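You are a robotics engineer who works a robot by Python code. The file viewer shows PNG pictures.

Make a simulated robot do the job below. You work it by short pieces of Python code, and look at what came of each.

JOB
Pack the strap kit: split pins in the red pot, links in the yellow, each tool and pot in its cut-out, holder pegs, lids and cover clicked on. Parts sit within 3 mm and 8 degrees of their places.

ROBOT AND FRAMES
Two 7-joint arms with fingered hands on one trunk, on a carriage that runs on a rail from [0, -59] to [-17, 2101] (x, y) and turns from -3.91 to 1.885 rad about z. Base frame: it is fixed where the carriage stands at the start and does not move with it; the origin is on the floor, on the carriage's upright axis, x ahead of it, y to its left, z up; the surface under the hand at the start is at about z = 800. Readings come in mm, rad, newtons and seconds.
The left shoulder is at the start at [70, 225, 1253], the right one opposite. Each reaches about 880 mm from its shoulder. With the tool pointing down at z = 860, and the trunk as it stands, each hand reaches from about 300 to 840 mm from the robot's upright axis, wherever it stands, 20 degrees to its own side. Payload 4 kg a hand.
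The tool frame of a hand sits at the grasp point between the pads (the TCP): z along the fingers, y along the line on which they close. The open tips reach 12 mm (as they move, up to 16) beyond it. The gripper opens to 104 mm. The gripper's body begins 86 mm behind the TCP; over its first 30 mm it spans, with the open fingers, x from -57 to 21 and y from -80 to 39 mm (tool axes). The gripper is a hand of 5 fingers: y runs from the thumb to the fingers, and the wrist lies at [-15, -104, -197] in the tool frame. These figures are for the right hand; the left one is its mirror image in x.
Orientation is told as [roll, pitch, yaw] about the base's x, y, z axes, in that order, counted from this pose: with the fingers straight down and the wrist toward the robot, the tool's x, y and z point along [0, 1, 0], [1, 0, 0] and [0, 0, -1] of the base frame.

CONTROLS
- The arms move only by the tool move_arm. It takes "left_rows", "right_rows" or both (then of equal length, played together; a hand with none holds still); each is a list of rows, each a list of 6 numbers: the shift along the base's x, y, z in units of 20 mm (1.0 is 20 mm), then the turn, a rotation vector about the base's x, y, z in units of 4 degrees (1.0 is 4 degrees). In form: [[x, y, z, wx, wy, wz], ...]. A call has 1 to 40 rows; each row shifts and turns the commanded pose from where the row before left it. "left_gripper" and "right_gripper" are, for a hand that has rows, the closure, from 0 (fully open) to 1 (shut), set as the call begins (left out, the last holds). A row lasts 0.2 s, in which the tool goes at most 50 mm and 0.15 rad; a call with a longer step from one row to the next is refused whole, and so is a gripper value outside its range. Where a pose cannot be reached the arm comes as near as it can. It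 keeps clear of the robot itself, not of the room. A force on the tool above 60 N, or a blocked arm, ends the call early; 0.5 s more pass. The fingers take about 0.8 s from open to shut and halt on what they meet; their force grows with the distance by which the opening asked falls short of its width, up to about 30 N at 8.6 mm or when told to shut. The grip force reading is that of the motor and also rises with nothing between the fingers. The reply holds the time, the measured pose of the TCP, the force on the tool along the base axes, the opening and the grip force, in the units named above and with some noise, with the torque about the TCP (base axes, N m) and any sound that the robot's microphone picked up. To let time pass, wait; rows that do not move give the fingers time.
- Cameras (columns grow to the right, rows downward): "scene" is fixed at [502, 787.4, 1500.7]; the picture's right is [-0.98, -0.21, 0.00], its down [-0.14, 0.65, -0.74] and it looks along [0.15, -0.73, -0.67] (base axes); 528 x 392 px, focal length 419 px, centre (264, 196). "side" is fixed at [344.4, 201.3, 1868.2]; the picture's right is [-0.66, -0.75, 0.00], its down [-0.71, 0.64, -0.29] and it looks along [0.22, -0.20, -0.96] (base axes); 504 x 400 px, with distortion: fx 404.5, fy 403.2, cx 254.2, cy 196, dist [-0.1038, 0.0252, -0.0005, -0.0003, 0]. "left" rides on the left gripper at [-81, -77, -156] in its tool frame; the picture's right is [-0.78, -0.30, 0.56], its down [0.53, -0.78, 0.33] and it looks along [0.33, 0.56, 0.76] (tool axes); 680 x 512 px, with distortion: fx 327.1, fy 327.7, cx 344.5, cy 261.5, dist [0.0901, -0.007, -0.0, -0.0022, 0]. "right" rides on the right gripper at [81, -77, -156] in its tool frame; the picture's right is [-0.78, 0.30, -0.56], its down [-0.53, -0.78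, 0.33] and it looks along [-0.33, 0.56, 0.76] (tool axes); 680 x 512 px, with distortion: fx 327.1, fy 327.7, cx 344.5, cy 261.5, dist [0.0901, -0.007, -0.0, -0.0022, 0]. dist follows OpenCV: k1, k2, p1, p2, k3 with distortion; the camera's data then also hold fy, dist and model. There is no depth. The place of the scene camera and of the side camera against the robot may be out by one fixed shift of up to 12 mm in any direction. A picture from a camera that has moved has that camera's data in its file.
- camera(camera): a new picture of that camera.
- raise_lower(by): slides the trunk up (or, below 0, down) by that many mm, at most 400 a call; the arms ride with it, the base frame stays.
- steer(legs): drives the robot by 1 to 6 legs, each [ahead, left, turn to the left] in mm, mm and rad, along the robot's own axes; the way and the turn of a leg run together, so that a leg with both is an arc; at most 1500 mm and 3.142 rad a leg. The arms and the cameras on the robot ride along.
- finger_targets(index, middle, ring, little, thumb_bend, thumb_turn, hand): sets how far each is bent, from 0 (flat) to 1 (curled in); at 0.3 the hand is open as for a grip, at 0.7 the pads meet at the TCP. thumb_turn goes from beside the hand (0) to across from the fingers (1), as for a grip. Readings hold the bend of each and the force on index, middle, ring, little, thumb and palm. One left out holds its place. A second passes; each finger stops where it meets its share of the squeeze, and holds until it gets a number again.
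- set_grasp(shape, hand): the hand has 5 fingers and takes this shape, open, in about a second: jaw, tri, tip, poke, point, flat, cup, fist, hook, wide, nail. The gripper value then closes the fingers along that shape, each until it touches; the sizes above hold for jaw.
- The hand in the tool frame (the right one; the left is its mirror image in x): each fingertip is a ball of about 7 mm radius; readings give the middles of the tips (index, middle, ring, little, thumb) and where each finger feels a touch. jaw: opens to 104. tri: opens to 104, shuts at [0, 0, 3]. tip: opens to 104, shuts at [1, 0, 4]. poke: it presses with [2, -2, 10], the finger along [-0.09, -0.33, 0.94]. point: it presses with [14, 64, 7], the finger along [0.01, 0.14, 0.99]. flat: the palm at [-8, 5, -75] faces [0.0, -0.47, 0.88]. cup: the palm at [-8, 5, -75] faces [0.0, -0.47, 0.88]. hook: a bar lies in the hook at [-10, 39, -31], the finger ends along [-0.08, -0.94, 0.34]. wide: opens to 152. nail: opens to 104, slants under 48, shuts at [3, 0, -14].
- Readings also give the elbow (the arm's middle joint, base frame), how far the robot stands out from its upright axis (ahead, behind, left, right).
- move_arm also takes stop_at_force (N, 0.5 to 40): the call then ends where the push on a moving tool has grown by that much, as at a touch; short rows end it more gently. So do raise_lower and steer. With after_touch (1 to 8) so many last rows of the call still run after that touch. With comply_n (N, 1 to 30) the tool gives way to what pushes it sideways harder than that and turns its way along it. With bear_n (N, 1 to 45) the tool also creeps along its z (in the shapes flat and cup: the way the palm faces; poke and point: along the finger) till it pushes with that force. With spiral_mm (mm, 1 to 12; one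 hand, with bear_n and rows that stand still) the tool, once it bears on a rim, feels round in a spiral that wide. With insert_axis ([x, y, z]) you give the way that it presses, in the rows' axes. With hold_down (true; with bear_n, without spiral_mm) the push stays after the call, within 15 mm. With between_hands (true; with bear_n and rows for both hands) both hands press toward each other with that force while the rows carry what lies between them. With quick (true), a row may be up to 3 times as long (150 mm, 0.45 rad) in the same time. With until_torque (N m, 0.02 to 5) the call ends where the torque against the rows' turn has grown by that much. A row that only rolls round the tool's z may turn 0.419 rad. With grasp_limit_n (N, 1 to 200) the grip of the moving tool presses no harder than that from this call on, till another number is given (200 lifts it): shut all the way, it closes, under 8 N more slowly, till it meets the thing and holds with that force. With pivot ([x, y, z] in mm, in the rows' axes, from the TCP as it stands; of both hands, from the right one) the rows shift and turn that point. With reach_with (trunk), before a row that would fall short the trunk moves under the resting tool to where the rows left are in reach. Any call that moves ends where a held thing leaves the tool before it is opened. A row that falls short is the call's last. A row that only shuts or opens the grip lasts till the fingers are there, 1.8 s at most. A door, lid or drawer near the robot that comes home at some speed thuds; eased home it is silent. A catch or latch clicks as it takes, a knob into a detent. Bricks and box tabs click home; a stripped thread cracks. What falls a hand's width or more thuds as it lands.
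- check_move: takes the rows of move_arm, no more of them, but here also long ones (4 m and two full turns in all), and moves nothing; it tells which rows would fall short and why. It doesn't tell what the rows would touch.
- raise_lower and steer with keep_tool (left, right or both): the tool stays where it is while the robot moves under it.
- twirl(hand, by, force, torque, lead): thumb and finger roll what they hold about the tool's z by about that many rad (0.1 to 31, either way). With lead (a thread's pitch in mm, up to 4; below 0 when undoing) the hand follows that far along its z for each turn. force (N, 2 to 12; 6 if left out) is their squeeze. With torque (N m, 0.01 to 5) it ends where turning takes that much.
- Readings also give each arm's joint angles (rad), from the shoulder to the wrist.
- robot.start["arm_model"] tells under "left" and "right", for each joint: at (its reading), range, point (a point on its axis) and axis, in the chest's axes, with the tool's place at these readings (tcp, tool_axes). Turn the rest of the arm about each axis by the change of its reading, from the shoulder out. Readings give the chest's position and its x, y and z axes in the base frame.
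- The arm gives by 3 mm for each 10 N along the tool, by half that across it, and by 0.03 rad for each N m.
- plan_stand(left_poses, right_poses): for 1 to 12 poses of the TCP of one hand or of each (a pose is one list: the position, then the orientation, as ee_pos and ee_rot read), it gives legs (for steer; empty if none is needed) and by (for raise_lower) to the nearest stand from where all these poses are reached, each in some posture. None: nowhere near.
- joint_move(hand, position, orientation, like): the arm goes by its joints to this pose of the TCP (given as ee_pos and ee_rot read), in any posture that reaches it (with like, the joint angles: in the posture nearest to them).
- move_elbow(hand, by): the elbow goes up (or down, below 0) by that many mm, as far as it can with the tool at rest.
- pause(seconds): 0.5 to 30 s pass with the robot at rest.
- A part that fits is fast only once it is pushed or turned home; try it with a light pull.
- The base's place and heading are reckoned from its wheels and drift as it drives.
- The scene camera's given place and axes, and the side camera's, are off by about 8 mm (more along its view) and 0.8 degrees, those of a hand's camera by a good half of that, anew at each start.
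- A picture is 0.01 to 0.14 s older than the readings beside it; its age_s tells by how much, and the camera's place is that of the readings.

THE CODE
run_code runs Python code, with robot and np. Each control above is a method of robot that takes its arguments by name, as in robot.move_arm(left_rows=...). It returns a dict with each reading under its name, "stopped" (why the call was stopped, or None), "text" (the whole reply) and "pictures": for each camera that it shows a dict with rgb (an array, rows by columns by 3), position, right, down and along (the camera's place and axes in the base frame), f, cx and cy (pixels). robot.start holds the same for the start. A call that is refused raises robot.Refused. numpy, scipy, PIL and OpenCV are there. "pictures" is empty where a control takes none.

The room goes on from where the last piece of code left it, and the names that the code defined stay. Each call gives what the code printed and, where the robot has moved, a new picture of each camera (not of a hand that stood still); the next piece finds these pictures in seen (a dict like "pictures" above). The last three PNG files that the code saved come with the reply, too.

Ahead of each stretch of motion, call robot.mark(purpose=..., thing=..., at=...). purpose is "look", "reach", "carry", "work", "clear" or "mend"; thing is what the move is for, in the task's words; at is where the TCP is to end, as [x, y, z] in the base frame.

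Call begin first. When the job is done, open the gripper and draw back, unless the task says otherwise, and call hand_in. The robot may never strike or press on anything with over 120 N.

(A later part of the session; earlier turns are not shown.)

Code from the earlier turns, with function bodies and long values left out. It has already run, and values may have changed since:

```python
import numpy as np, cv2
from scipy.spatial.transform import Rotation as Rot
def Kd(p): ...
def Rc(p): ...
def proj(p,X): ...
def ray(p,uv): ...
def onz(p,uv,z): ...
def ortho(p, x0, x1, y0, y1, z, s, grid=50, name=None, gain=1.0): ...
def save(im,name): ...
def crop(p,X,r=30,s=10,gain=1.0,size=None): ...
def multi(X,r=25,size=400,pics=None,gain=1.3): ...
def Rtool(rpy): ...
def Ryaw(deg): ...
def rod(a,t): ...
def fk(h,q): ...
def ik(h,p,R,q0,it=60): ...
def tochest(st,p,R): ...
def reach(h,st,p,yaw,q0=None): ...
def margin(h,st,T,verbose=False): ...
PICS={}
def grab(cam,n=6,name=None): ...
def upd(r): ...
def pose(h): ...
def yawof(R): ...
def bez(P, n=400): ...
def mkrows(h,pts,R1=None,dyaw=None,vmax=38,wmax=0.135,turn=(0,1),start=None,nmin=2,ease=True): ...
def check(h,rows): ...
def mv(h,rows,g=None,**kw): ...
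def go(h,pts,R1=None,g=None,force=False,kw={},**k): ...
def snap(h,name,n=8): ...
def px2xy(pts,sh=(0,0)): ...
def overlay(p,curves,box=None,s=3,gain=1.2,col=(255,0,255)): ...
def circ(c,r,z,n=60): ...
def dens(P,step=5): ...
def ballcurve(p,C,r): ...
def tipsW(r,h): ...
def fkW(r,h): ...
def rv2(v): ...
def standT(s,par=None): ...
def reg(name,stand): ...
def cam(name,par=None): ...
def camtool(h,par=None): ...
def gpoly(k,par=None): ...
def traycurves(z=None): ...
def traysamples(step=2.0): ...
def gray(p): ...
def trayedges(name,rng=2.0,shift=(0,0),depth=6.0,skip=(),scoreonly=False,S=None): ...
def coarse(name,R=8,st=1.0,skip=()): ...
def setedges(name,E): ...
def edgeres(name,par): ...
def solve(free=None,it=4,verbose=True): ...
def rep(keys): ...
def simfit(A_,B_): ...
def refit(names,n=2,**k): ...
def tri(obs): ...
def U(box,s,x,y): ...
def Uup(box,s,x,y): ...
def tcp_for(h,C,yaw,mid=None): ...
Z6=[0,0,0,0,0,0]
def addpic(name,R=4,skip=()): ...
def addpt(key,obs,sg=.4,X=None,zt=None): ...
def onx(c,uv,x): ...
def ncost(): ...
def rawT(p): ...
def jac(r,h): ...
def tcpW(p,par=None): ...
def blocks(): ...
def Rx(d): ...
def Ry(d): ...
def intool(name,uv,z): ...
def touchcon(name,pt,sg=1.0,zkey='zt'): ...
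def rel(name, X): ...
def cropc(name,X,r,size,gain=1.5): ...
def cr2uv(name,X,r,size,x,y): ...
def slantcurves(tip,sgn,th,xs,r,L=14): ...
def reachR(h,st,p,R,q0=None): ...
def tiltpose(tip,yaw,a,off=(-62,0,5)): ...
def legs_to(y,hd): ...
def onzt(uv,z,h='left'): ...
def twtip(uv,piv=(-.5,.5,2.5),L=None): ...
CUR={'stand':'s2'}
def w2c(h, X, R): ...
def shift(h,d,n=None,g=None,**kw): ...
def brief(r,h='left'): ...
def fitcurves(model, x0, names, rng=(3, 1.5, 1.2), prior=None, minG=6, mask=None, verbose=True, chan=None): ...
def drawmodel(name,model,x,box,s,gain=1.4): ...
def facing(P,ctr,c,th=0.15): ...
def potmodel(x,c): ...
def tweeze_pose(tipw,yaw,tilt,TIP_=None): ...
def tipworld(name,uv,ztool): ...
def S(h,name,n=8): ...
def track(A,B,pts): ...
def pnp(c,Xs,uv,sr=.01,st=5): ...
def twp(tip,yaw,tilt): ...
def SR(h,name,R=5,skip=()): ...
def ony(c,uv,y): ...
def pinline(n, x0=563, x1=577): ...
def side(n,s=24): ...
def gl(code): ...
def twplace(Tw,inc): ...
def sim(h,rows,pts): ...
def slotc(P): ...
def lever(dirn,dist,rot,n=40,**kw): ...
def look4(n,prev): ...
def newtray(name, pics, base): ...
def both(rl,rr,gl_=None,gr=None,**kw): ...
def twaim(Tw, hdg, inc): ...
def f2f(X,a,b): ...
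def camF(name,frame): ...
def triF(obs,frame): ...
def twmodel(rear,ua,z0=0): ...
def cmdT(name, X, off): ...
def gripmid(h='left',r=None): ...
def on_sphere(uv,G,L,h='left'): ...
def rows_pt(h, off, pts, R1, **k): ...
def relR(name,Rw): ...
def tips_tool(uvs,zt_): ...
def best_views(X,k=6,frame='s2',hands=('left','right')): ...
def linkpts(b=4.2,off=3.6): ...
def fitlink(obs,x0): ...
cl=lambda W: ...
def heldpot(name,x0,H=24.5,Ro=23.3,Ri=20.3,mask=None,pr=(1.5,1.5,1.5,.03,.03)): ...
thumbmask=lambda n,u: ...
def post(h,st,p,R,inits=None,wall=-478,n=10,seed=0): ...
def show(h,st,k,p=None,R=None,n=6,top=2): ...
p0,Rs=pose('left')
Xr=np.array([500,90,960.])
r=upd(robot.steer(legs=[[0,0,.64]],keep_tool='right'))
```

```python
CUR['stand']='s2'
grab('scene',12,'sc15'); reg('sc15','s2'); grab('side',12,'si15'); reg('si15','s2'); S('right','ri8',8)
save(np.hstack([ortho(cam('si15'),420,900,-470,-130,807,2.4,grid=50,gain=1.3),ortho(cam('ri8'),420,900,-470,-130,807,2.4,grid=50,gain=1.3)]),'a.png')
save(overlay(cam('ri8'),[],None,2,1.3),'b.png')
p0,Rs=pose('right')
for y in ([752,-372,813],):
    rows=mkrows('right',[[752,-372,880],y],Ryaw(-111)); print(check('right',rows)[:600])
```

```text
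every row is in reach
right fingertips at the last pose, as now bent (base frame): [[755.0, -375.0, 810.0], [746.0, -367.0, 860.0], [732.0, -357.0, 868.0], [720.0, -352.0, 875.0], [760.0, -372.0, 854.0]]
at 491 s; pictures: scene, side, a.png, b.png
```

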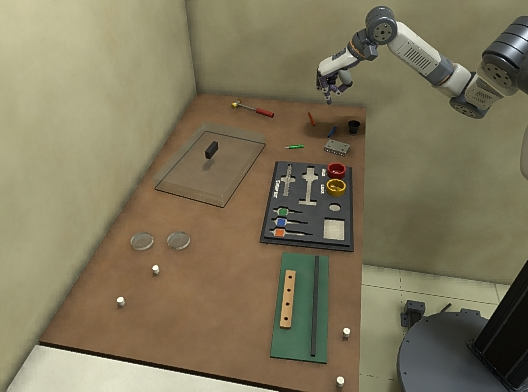

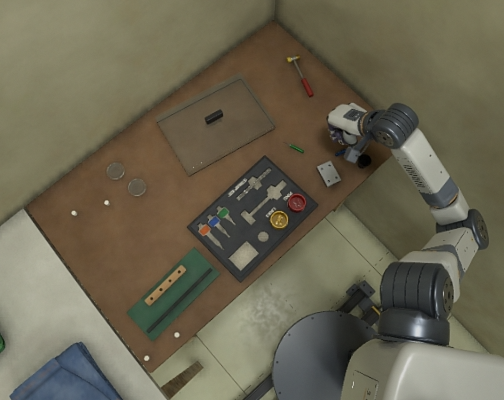

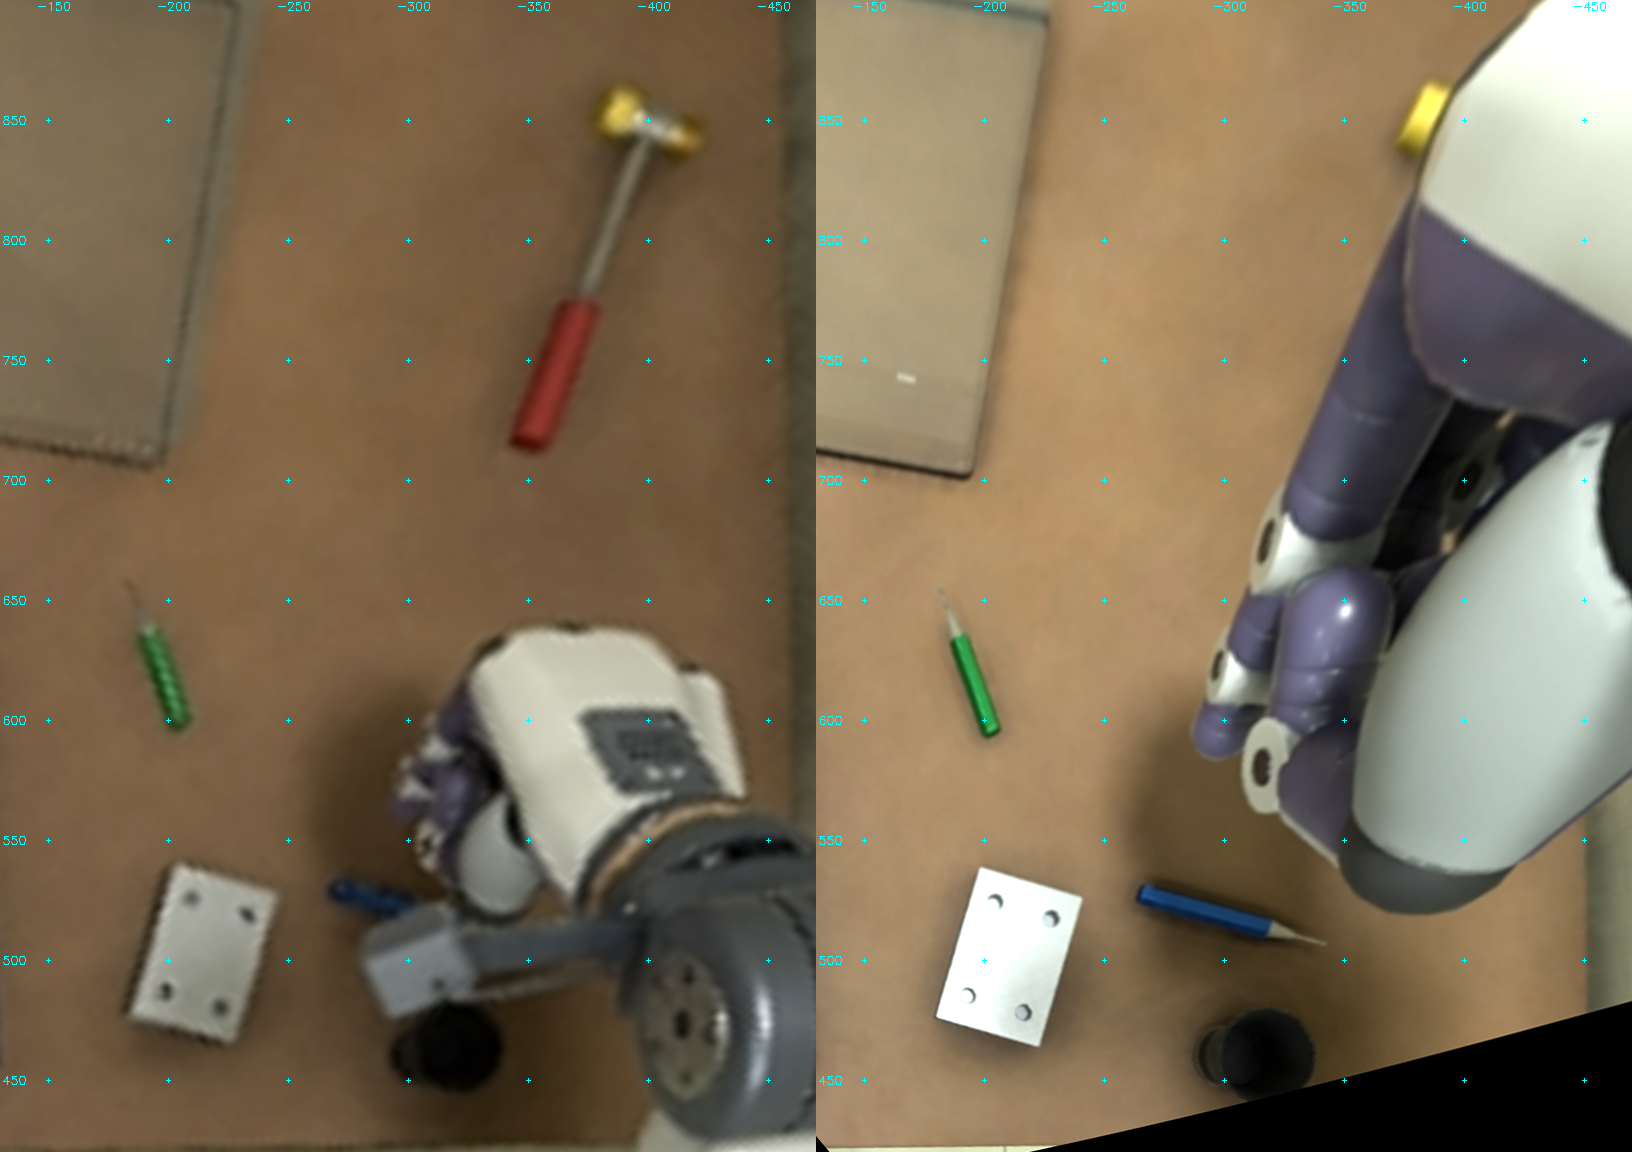

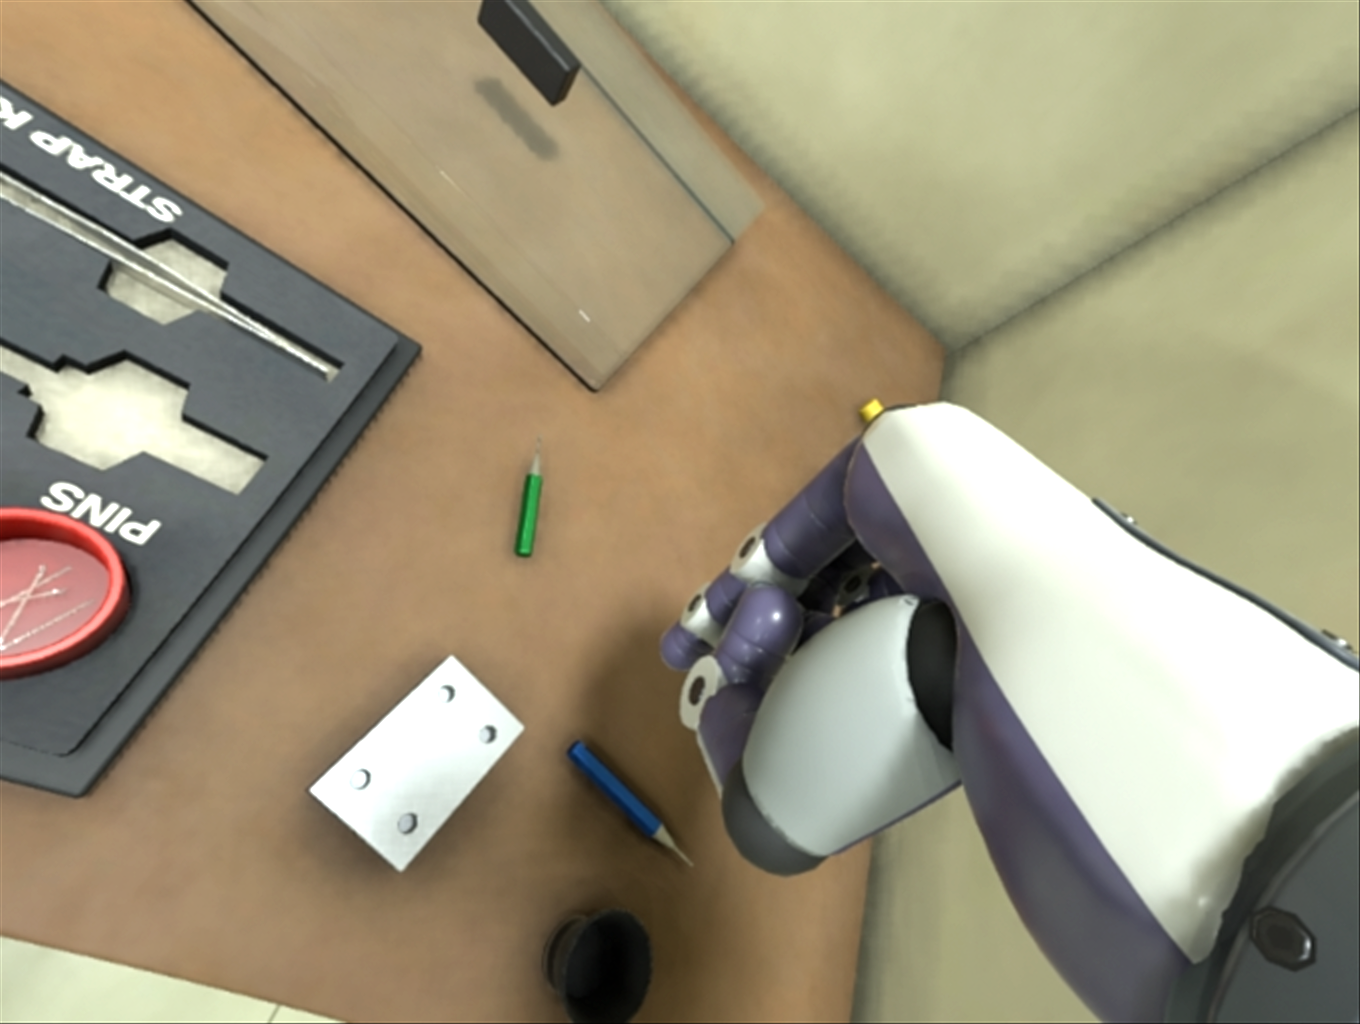

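```python
HA0=np.array([715.5,-350.3]); HA1=np.array([849,-400.5]); uh=(HA1-HA0)/np.linalg.norm(HA1-HA0); hh=np.degrees(np.arctan2(uh[1],uh[0])); print(hh)
Gh=np.r_[HA0+uh*46,811.3]; RH=Ryaw(hh-90); PTr=np.array([0,-1.0,3.8])
robot.mark(purpose='reach',thing='hammer',at=w2c('right',Gh-RH@PTr,RH)[0].tolist())
r=upd(robot.set_grasp(shape='tri',hand='right')); print(r['right_fingertips'])
X,R_=w2c('right',Gh+[0,0,26]-RH@PTr,RH); p0,Rs=pose('right')
rows=mkrows('right',[p0+[80,-30,0],X+[-10,8,55],X],R_,vmax=40,turn=(0,.88)); print(len(rows),check('right',rows)[:30])
r=mv('right',rows,1-36/104); brief(r,'right'); print(r['right_fingertips'],r['right_elbow'],r['right_joint angles']); S('right','ri9',6)
t,R=tcpW(PICS['ri9']); print(t+R@PTr)
save(ortho(cam('ri9'),700,880,-440,-320,810.7,7,grid=10,gain=1.3),'a.png')
```

```text
-20.60776468482738
[[7.3, 53.7, 4.7], [-8.6, 56.2, 3.6], [-24.8, -6.6, -54.9], [-36.7, -7.8, -61.9], [0.6, -56.6, 3.1]]
17 every row is in reach
right fi
496.1 stop None | pos [753.7, -370.1, 841.9] w 34.8 g 0.1 ff [0.0, 0.0, 0.1] dist 51.8 tips [9.0, 24.7, 3.9] [0.7, -26.4, 2.9] F [0.9, 0.5, 0.1] touch None {}
[[9.0, 24.7, 3.9], [-8.0, 25.1, 4.9], [-24.8, -6.6, -54.9], [-35.7, -8.6, -62.4], [0.7, -26.4, 2.9]] [471.9, -177.8, 1065.4] [0.688, 1.035, 0.082, 0.469, 0.014, -1.62, 1.691]
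[ 758.37849779 -365.98485266  839.26833875]
at 496 s; pictures: scene, right, side, a.png
```

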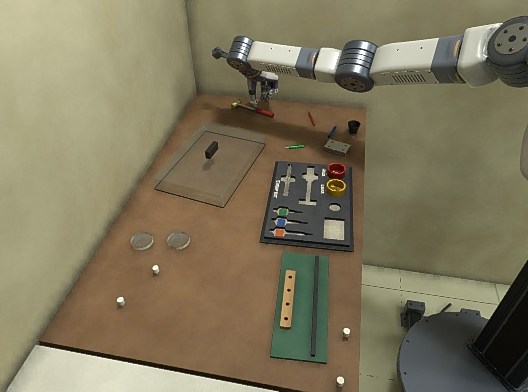

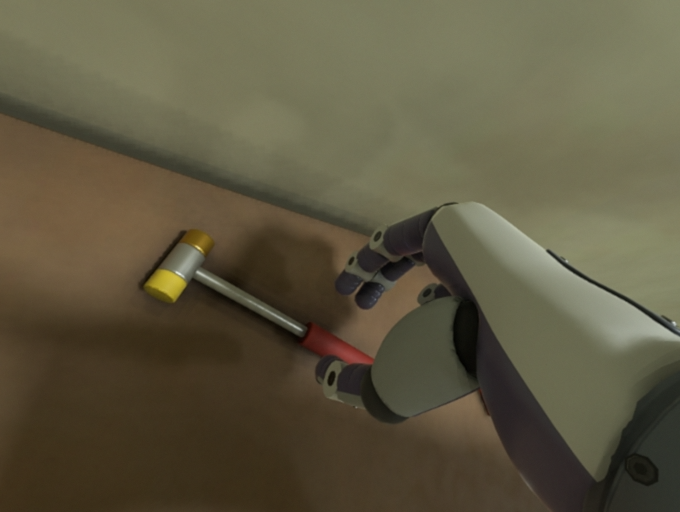

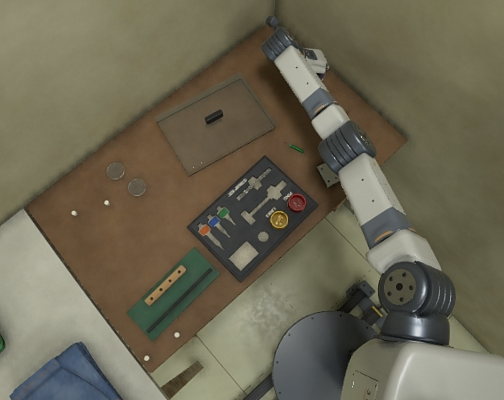

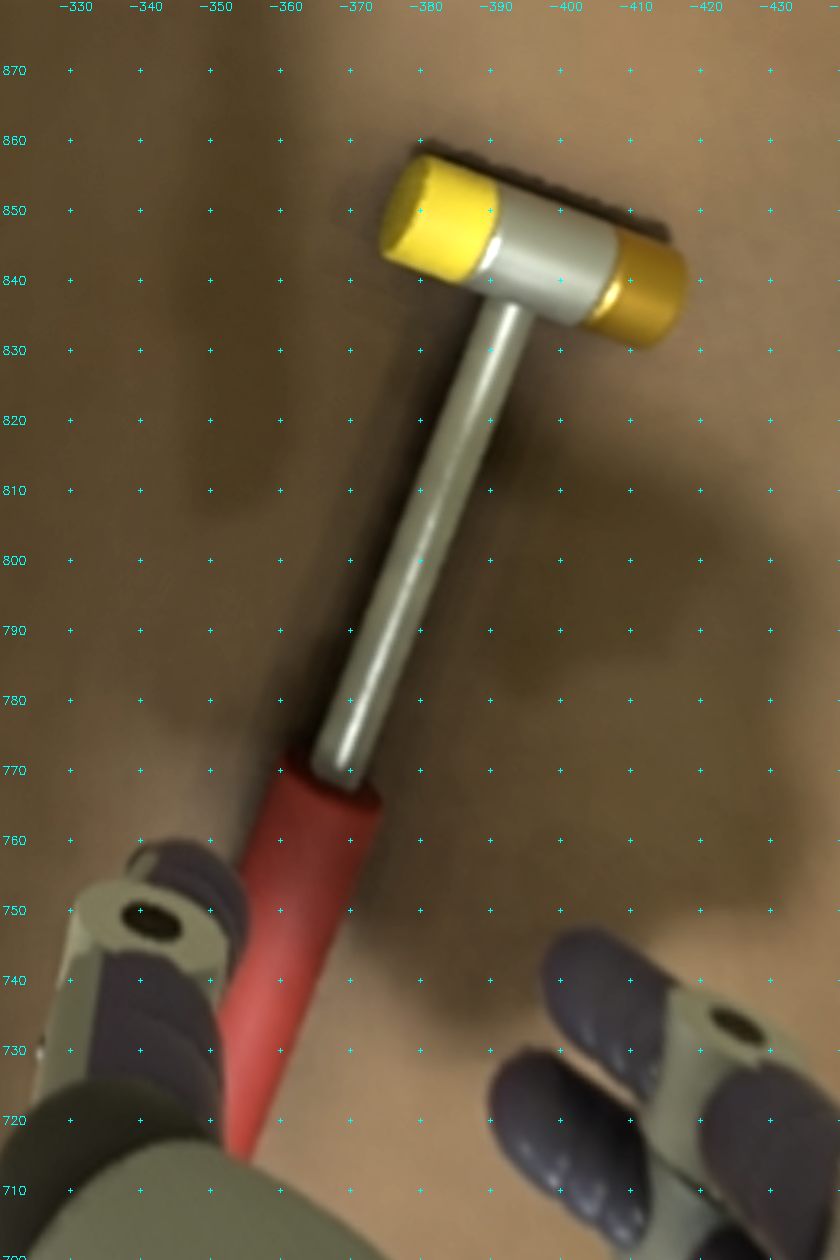

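```python
HF=np.array([769.5,-367.6]); uh=np.array([np.cos(np.radians(-20.9)),np.sin(np.radians(-20.9))])
Gh=np.r_[HF-uh*15.5,811.0]; p1=cmdT('ri9',Gh,PTr); p0,_=pose('right'); d=p1-p0; print(d)
rows=[list(np.r_[v/20,0,0,0]) for v in (d*[.5,.5,.25],d*[.4,.4,.35],d*[.1,.1,.24])]
r=mv('right',rows); r=shift('right',d*[0,0,.16],n=2,stop_at_force=2); brief(r,'right')
r=mv('right',[Z6],1.0,grasp_limit_n=24); brief(r,'right'); print(r['right_fingertips'],r['right_finger forces']); S('right','ri10',6)
save(overlay(cam('ri10'),[],(100,170,460,430),3.5,1.5),'a.png')
```

```text
[ -3.35425339   3.91807456 -28.26833875]
497.8 stop None | pos [751.4, -365.6, 811.8] w 34.9 g 0.0 ff [0.2, 0.1, 0.5] dist 51.8 tips [9.0, 24.7, 3.9] [0.7, -26.4, 2.9] F [0.0, -0.4, 1.3] touch [None, None, None, None, [4.2, -30.1, 12.2]] {}
498.5 stop None | pos [751.6, -365.4, 812.0] w 15.4 g 0.1 ff [0.7, 0.3, 0.5] dist 31.7 tips [9.4, 13.3, 5.0] [-0.5, -16.7, 2.7] F [-0.28, -0.16, 0.67] touch [[8.0, 14.0, 12.3], None, None, None, [3.8, -22.1, 12.3]] {}
[[9.4, 13.3, 5.0], [-7.7, 13.1, 3.9], [-24.8, -6.6, -54.9], [-35.7, -8.6, -62.4], [-0.5, -16.7, 2.7]] [0.7, 0.3, 0.0, 0.1, 0.5, 0.0]
at 499 s; pictures: scene, right, side, a.png
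```

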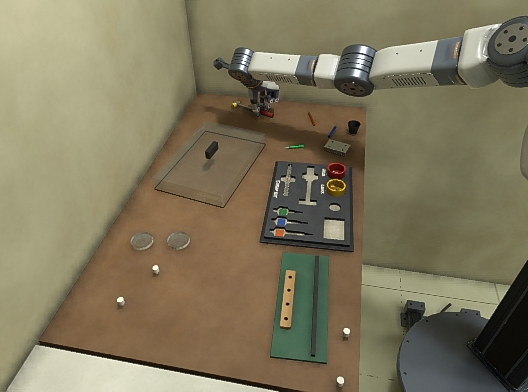

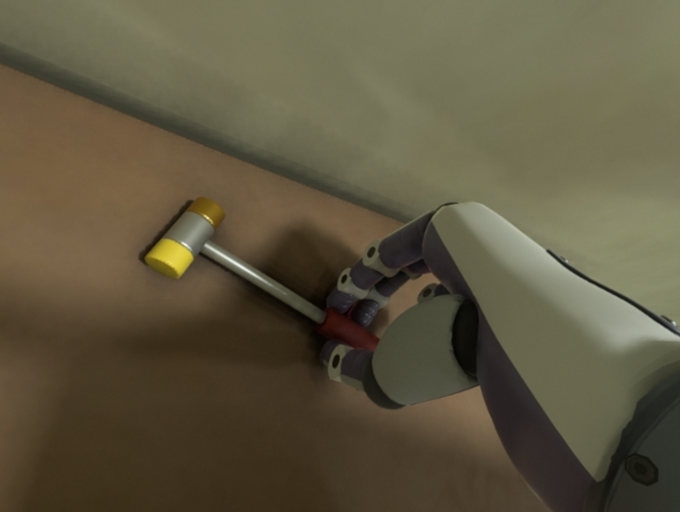

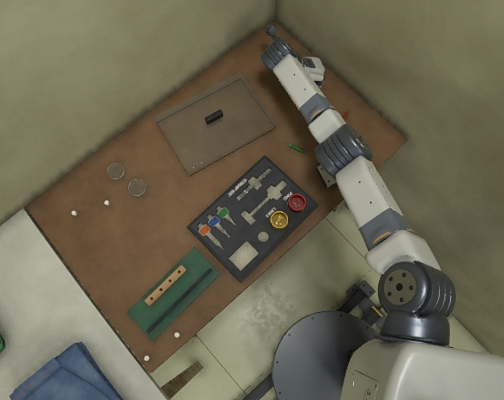

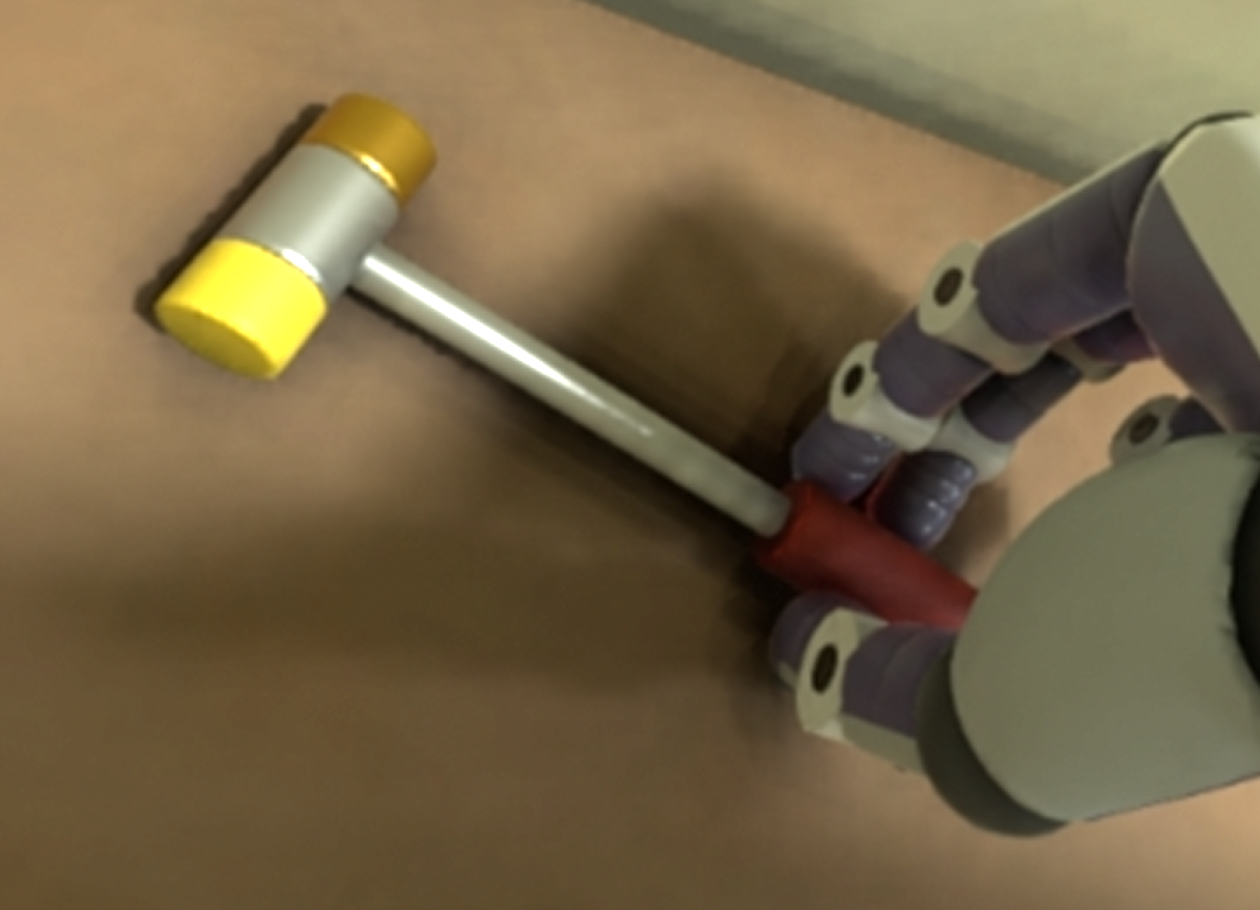

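```python
r=mv('right',[[0,0,.04,0,0,0],Z6,Z6],1.0,grasp_limit_n=24); brief(r,'right'); print(r['right_fingertips'],r['right_finger forces']); S('right','ri11',6)
save(overlay(cam('ri11'),[],(100,170,460,430),3.5,1.5),'a.png')
```

```text
499.7 stop None | pos [751.0, -365.9, 811.8] w 4.6 g 24.2 ff [11.9, 13.3, 23.7] dist 25.8 tips [10.5, 8.5, 3.8] [0.5, -15.2, 2.1] F [-0.01, -0.1, 0.91] touch [[10.2, 4.9, 5.5], [-5.7, 5.1, 4.1], None, None, [0.5, -10.2, 3.3]] {}
[[10.5, 8.5, 3.8], [-5.6, 9.9, 4.0], [-24.9, -7.8, -62.0], [-36.6, -7.1, -67.5], [0.5, -15.2, 2.1]] [11.9, 13.3, 0.0, 0.0, 23.7, 0.1]
at 500 s; pictures: scene, right, side, a.png
```

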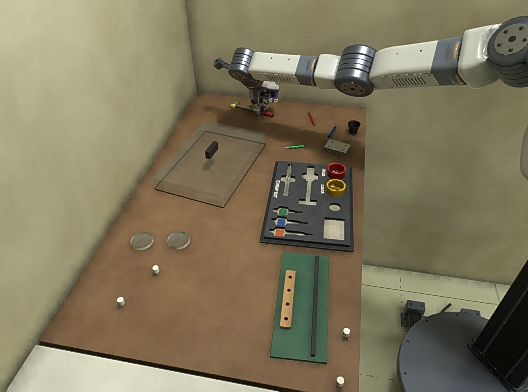

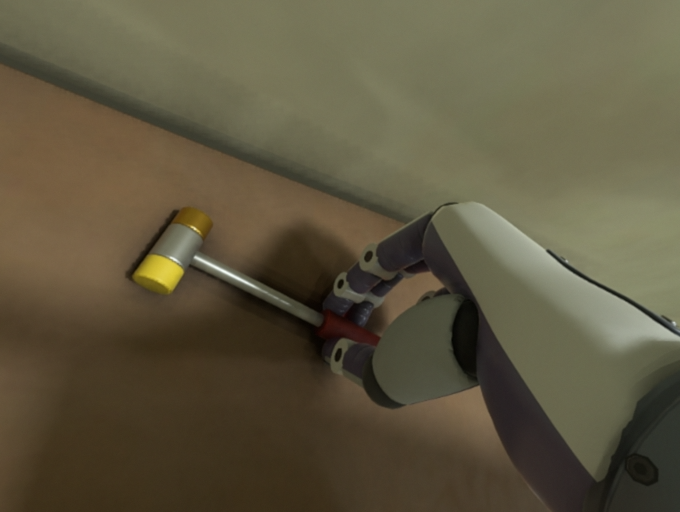

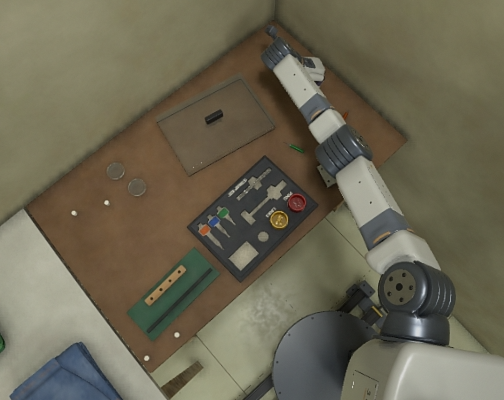

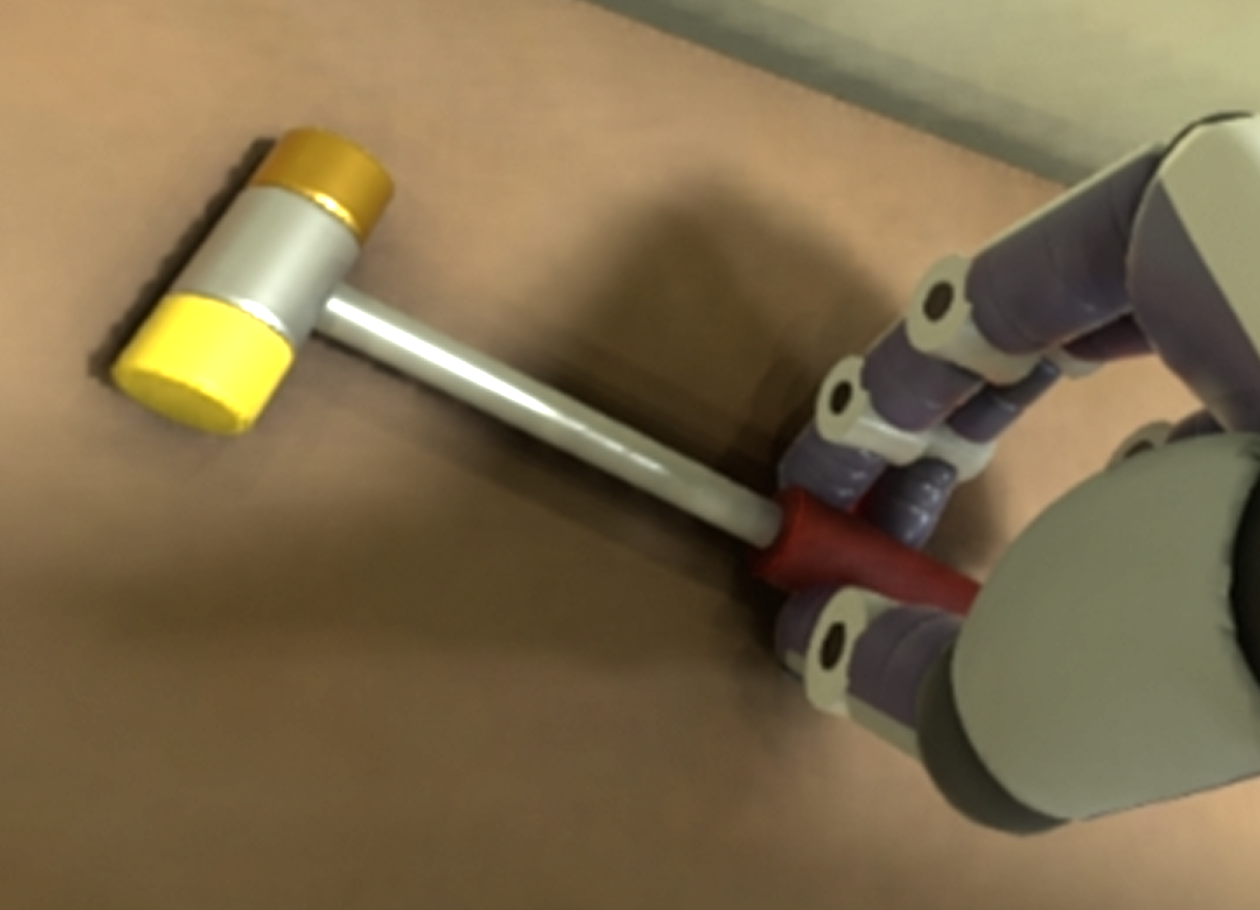

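```python
def cyl_sil(p0,p1,r,cp,n=14):
    a=(p1-p0)/np.linalg.norm(p1-p0); v=cp-p0; v=v-a*(v@a); d=np.linalg.norm(v); v/=d; w=np.cross(a,v); k=r/d
    return [p0+np.linspace(0,1,n)[:,None]*(p1-p0)+r*(k*v+s*np.sqrt(1-k*k)*w) for s in (1,-1)]
def ring(c0,a,r,cp,n=40):
    a=a/np.linalg.norm(a); v=cp-c0; v=v-a*(v@a); v/=np.linalg.norm(v); w=np.cross(a,v); th=np.linspace(-np.pi,np.pi,n)
    return c0+r*(np.cos(th)[:,None]*v+np.sin(th)[:,None]*w),th
def hammer(x,c,D=None):
    # x: head centre, heading, pitch (head down +), roll ; D: half length, R head, half steel, R shaft, head->handle front, R handle
    D=x[6:12] if D is None else D; cp=c['position']
    Rm=Rot.from_euler('ZYX',x[3:6],degrees=True).as_matrix(); u,v=Rm[:,0],Rm[:,1]; H=x[:3]
    s=1 if (cp-H)@v>0 else -1; out=[]
    out+=[(q,0) for q in cyl_sil(H-v*(D[0]-1.5),H+v*(D[0]-1.5),D[1],cp)]
    P,th=ring(H+s*v*D[0],v,D[1]-.3,cp); out.append((P,0,np.abs(th)>1.7))
    P,th=ring(H-s*v*D[0],v,D[1]-.3,cp); out.append((P,0,np.abs(th)<1.3))
    for k in (1,-1): P,th=ring(H+k*v*D[2],v,D[1],cp); out.append((P,0,np.abs(th)<1.1))
    out+=[(q,0) for q in cyl_sil(H-u*13,H-u*(D[4]-5),D[3],cp,24)]
    P,th=ring(H-u*D[4],u,D[5],cp); out.append((P,0,np.abs(th)>1.9))
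    return out
c=cam('ri11'); H0=onz(c,[(100+262/3.5,170+265/3.5)],810.7); print(H0)
x0=np.r_[H0,-16,0,0,20.5,8.2,8.8,3.6,80,7.5]
xh=fitcurves(hammer,x0,['ri11'],rng=(4,2,1.2,1.2),prior=[5,5,.05,5,.3,1,3,2,3,2,5,1])
save(overlay(c,[m[0] for m in hammer(xh,c)],(110,190,380,380),4.5,1.5),'a.png')
t,R=tcpW(PICS['ri11']); print((xh[:3]-t)@R,t)
```

```text
[ 847.87313213 -388.35013564  810.7       ]
fit [847.2, -387.03, 810.7, -16.77, 0.01, -1.39, 19.14, 7.78, 8.66, 3.43, 79.3, 6.99] n 140 med 0.12
[94.94517244 -9.55136835  2.71169071] [ 754.95069456 -362.60975419  813.41952679]
at 500 s; pictures: a.png
```

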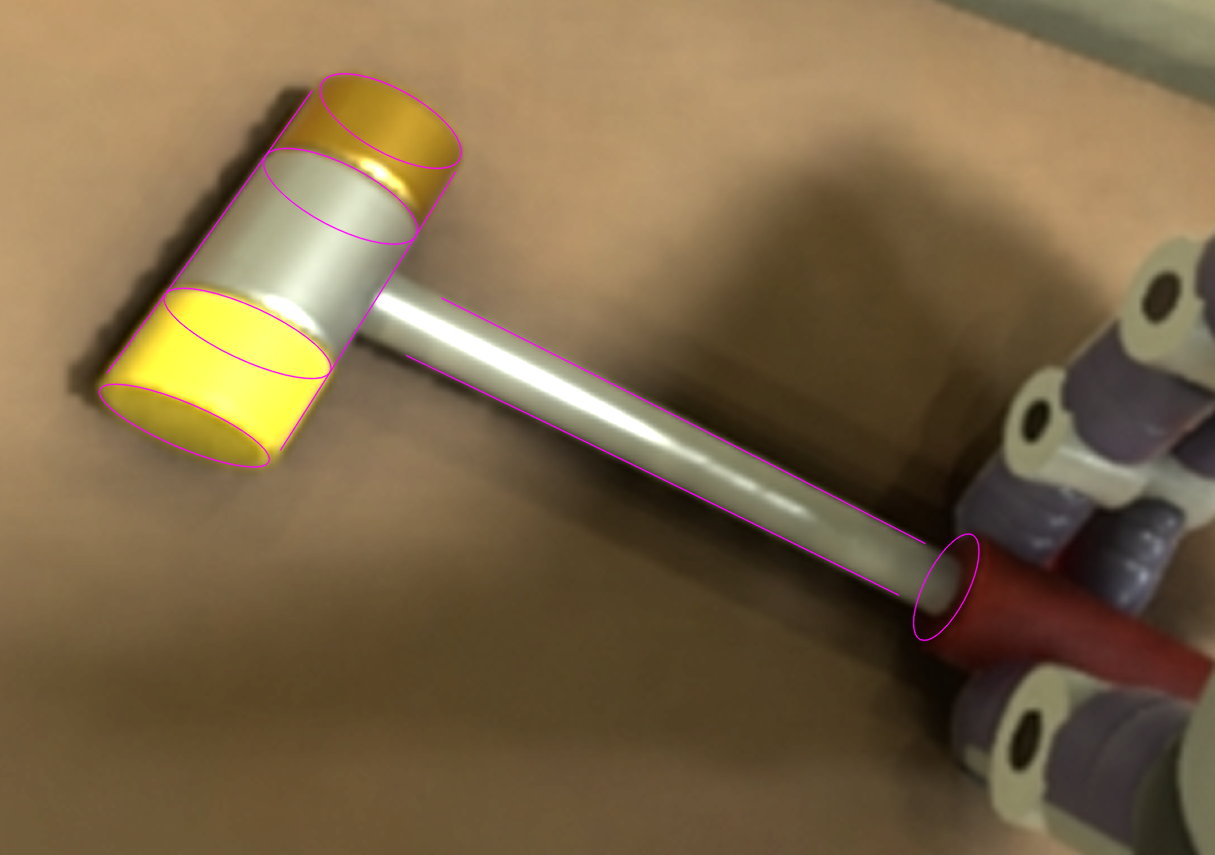

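```python
DH=xh[6:12]*1.015
HT=np.array([96.0,-9.6,4.5]); CUR['stand']='T2'
ha=gpoly('ha'); HC=ha[[0,1,18,19]].mean(0); HE=ha[[9,10]].mean(0); hcut=np.degrees(np.arctan2(*(HC-HE)[::-1])); print(HC,HE,hcut)
RC=Ryaw(hcut-94.2); X,R_=w2c('right',np.r_[HC,836.]-RC@HT,RC); p0,Rs=pose('right')
rows=mkrows('right',[p0+[0,0,85],p0+[-80,90,75],X+[25,-70,62],X+[0,0,40],X],R_,vmax=34,wmax=.12,turn=(.12,.88)); print(len(rows),check('right',rows)[:200]); print(sim('right',rows,[np.zeros(3),HT]).reshape(-1,6).round().tolist())
robot.mark(purpose='carry',thing='hammer',at=(X-[0,0,10]).tolist())
r=mv('right',rows); brief(r,'right'); print(r['right_elbow'],r['right_joint angles']); SR('right','ri12',skip=('ye','re','tw','ha'))
t,R=tcpW(PICS['ri12']); c=cam('ri12'); print(t+R@HT)
save(overlay(c,traycurves()+[m[0] for m in hammer(np.r_[t+R@HT,hcut,0,0],c,DH)],(0,100,440,450),3.2,1.5),'a.png')
```

```text
[559.60716782  36.57423429] [ 564.28088345 -106.94339825] 91.86520341389486
21 every row is in reach
right fingertips at the last pose, as now bent (base frame): [[570.0, -49.0, 834.0], [571.0, -64.0, 835.0], [555.0, -84.0, 902.0], [555.0, -95.0, 907.0], [547.0, -59.0, 836.0]]
[[751.0, -366.0, 827.0, 844.0, -391.0, 822.0], [750.0, -365.0, 857.0, 844.0, -391.0, 852.0], [743.0, -357.0, 880.0, 838.0, -375.0, 874.0], [731.0, -344.0, 890.0, 827.0, -350.0, 885.0], [717.0, -327.0, 892.0, 813.0, -322.0, 887.0], [703.0, -311.0, 891.0, 798.0, -295.0, 886.0], [689.0, -295.0, 890.0, 781.0, -267.0, 884.0], [676.0, -277.0, 889.0, 764.0, -239.0, 884.0], [663.0, -260.0, 889.0, 747.0, -211.0, 884.0], [652.0, -241.0, 890.0, 729.0, -183.0, 885.0], [641.0, -223.0, 892.0, 710.0, -156.0, 886.0], [630.0, -204.0, 893.0, 691.0, -130.0, 888.0], [619.0, -186.0, 895.0, 671.0, -104.0, 890.0], [609.0, -167.0, 896.0, 651.0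, -80.0, 891.0], [598.0, -148.0, 897.0, 630.0, -57.0, 892.0], [589.0, -128.0, 896.0, 609.0, -34.0, 891.0], [580.0, -109.0, 893.0, 589.0, -13.0, 888.0], [572.0, -89.0, 888.0, 570.0, 7.0, 883.0], [564.0, -67.0, 874.0, 557.0, 29.0, 869.0], [561.0, -59.0, 850.0, 554.0, 38.0, 845.0], [561.0, -59.0, 838.0, 554.0, 38.0, 833.0]]
504.3 stop None | pos [562.3, -59.4, 838.3] w 4.1 g 23.8 ff [11.7, 12.5, 24.2] dist 25.2 tips [9.7, 9.4, 3.9] [2.8, -14.8, 2.8] F [0.9, 0.9, -0.5] touch [[9.7, 4.2, 3.4], [-5.2, 3.7, 4.5], None, None, [2.8, -10.2, 2.8]] {}
[233.8, -290.8, 977.3] [-0.632, 0.726, 0.538, 2.293, 0.422, -1.363, 0.831]
ri12 coarse [15.1 -2.   0. ] 104
ri12 coarse [16.1  0.   0. ] 104
ri12 [ 1.4686e+00 -2.9970e-01  2.5911e+00 -5.5000e-03  5.7000e-03  2.0000e-04]
[562.19995259  35.08038682 837.68347881]
at 504 s; pictures: scene, right, side, a.png
```

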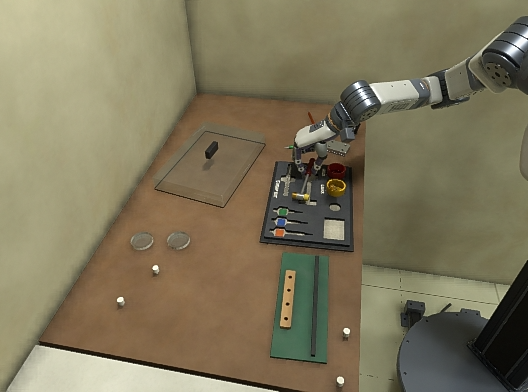

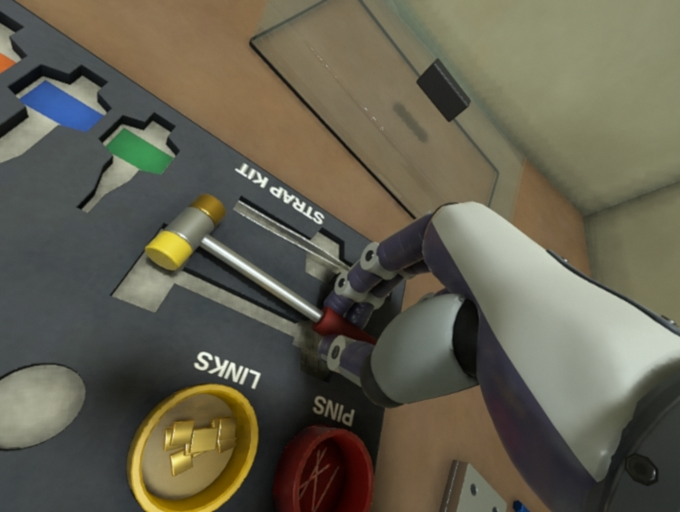

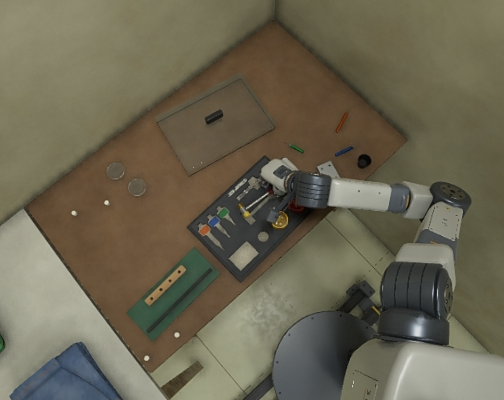

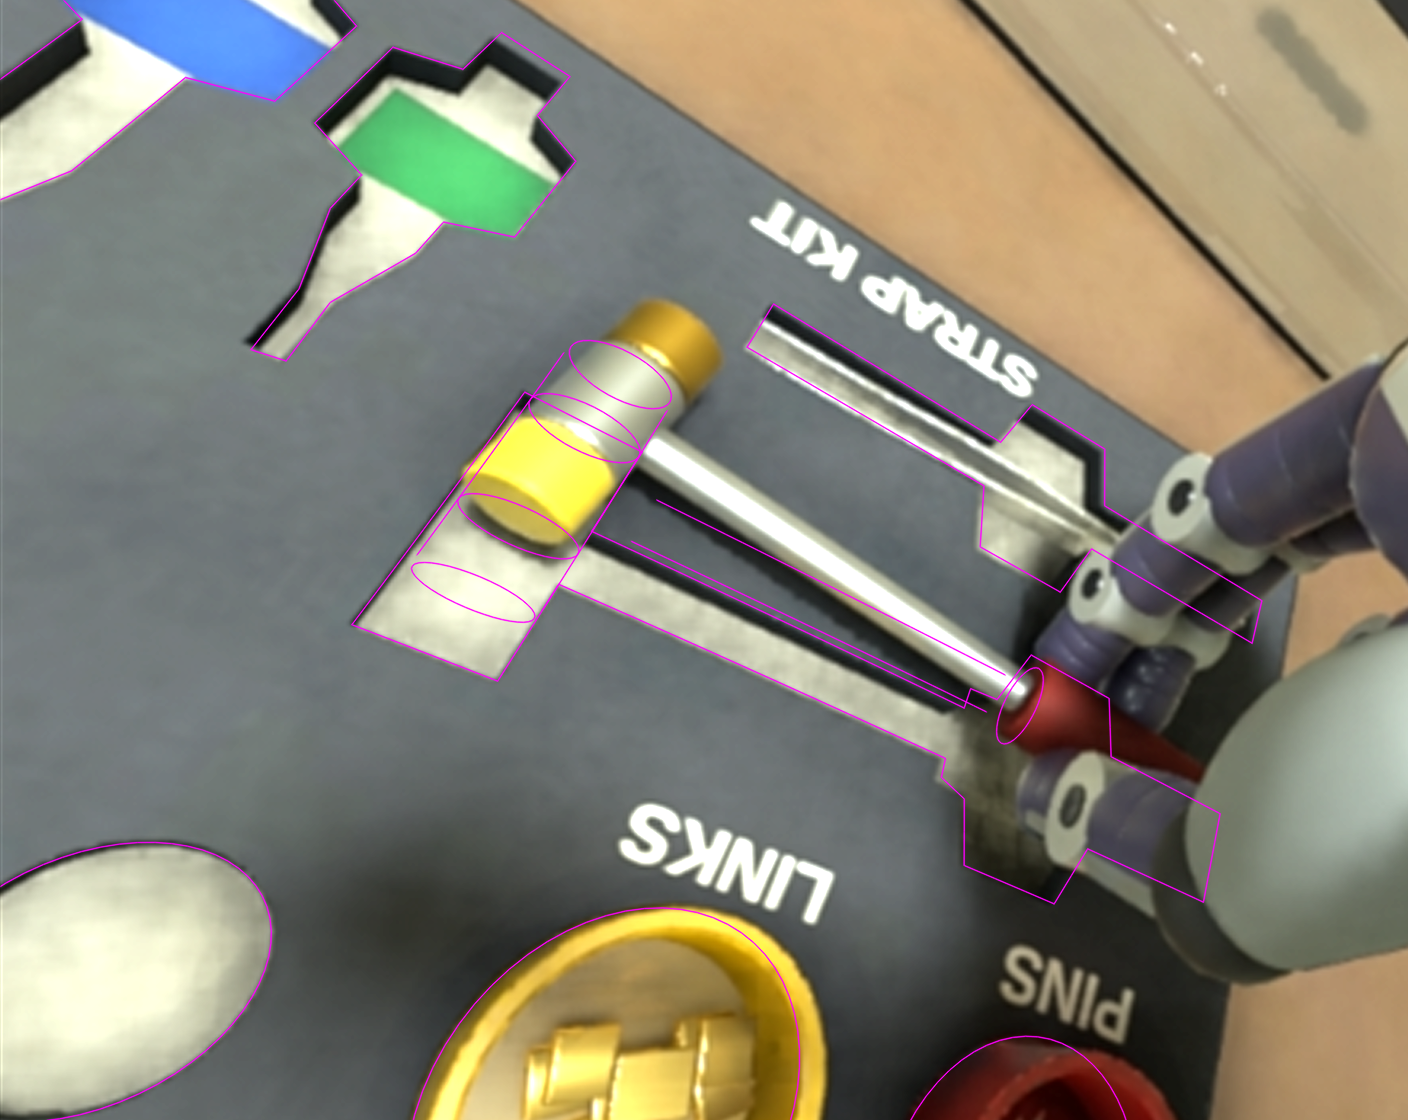

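```python
c=cam('ri12'); H0=onz(c,[(186.6,231.3)],833)
hm=lambda x,c: hammer(x,c,DH)
xh2=fitcurves(hm,np.r_[H0,84,2,0],['ri12'],rng=(4,2,1.2,1.2),prior=[8,8,8,8,8,10])
save(overlay(c,[m[0] for m in hm(xh2,c)],(110,170,380,360),4.5,1.5),'a.png')
t,R=tcpW(PICS['ri12']); Rm=Rot.from_euler('ZYX',xh2[3:6],degrees=True).as_matrix(); print((xh2[:3]-t)@R,'grip pt',xh2[:3]-Rm[:,0]*96,(xh2[:3]-Rm[:,0]*96-t)@R,t)
grab('side',10,'si16'); reg('si16','s2'); grab('scene',10,'sc16'); reg('sc16','s2')
cs,cc=camF('si16','T2'),camF('sc16','T2')
save(np.hstack([overlay(cs,[m[0] for m in hm(xh2,cs)]+traycurves(),(228,185,288,235),13,1.3),overlay(cc,[m[0] for m in hm(xh2,cc)]+traycurves(),(275,165,335,215),13,1.3)]),'b.png')
```

```text
fit [576.49, 34.74, 832.81, 83.04, 3.58, 0.05] n 145 med 0.17
[96.26740852  4.72118808  9.28424454] grip pt [564.87477142 -60.36756426 838.79803312] [ 0.73081672 -3.09849193  4.0295104 ] [567.96746157 -61.19437372 842.81342265]
at 504 s; pictures: a.png, b.png
```

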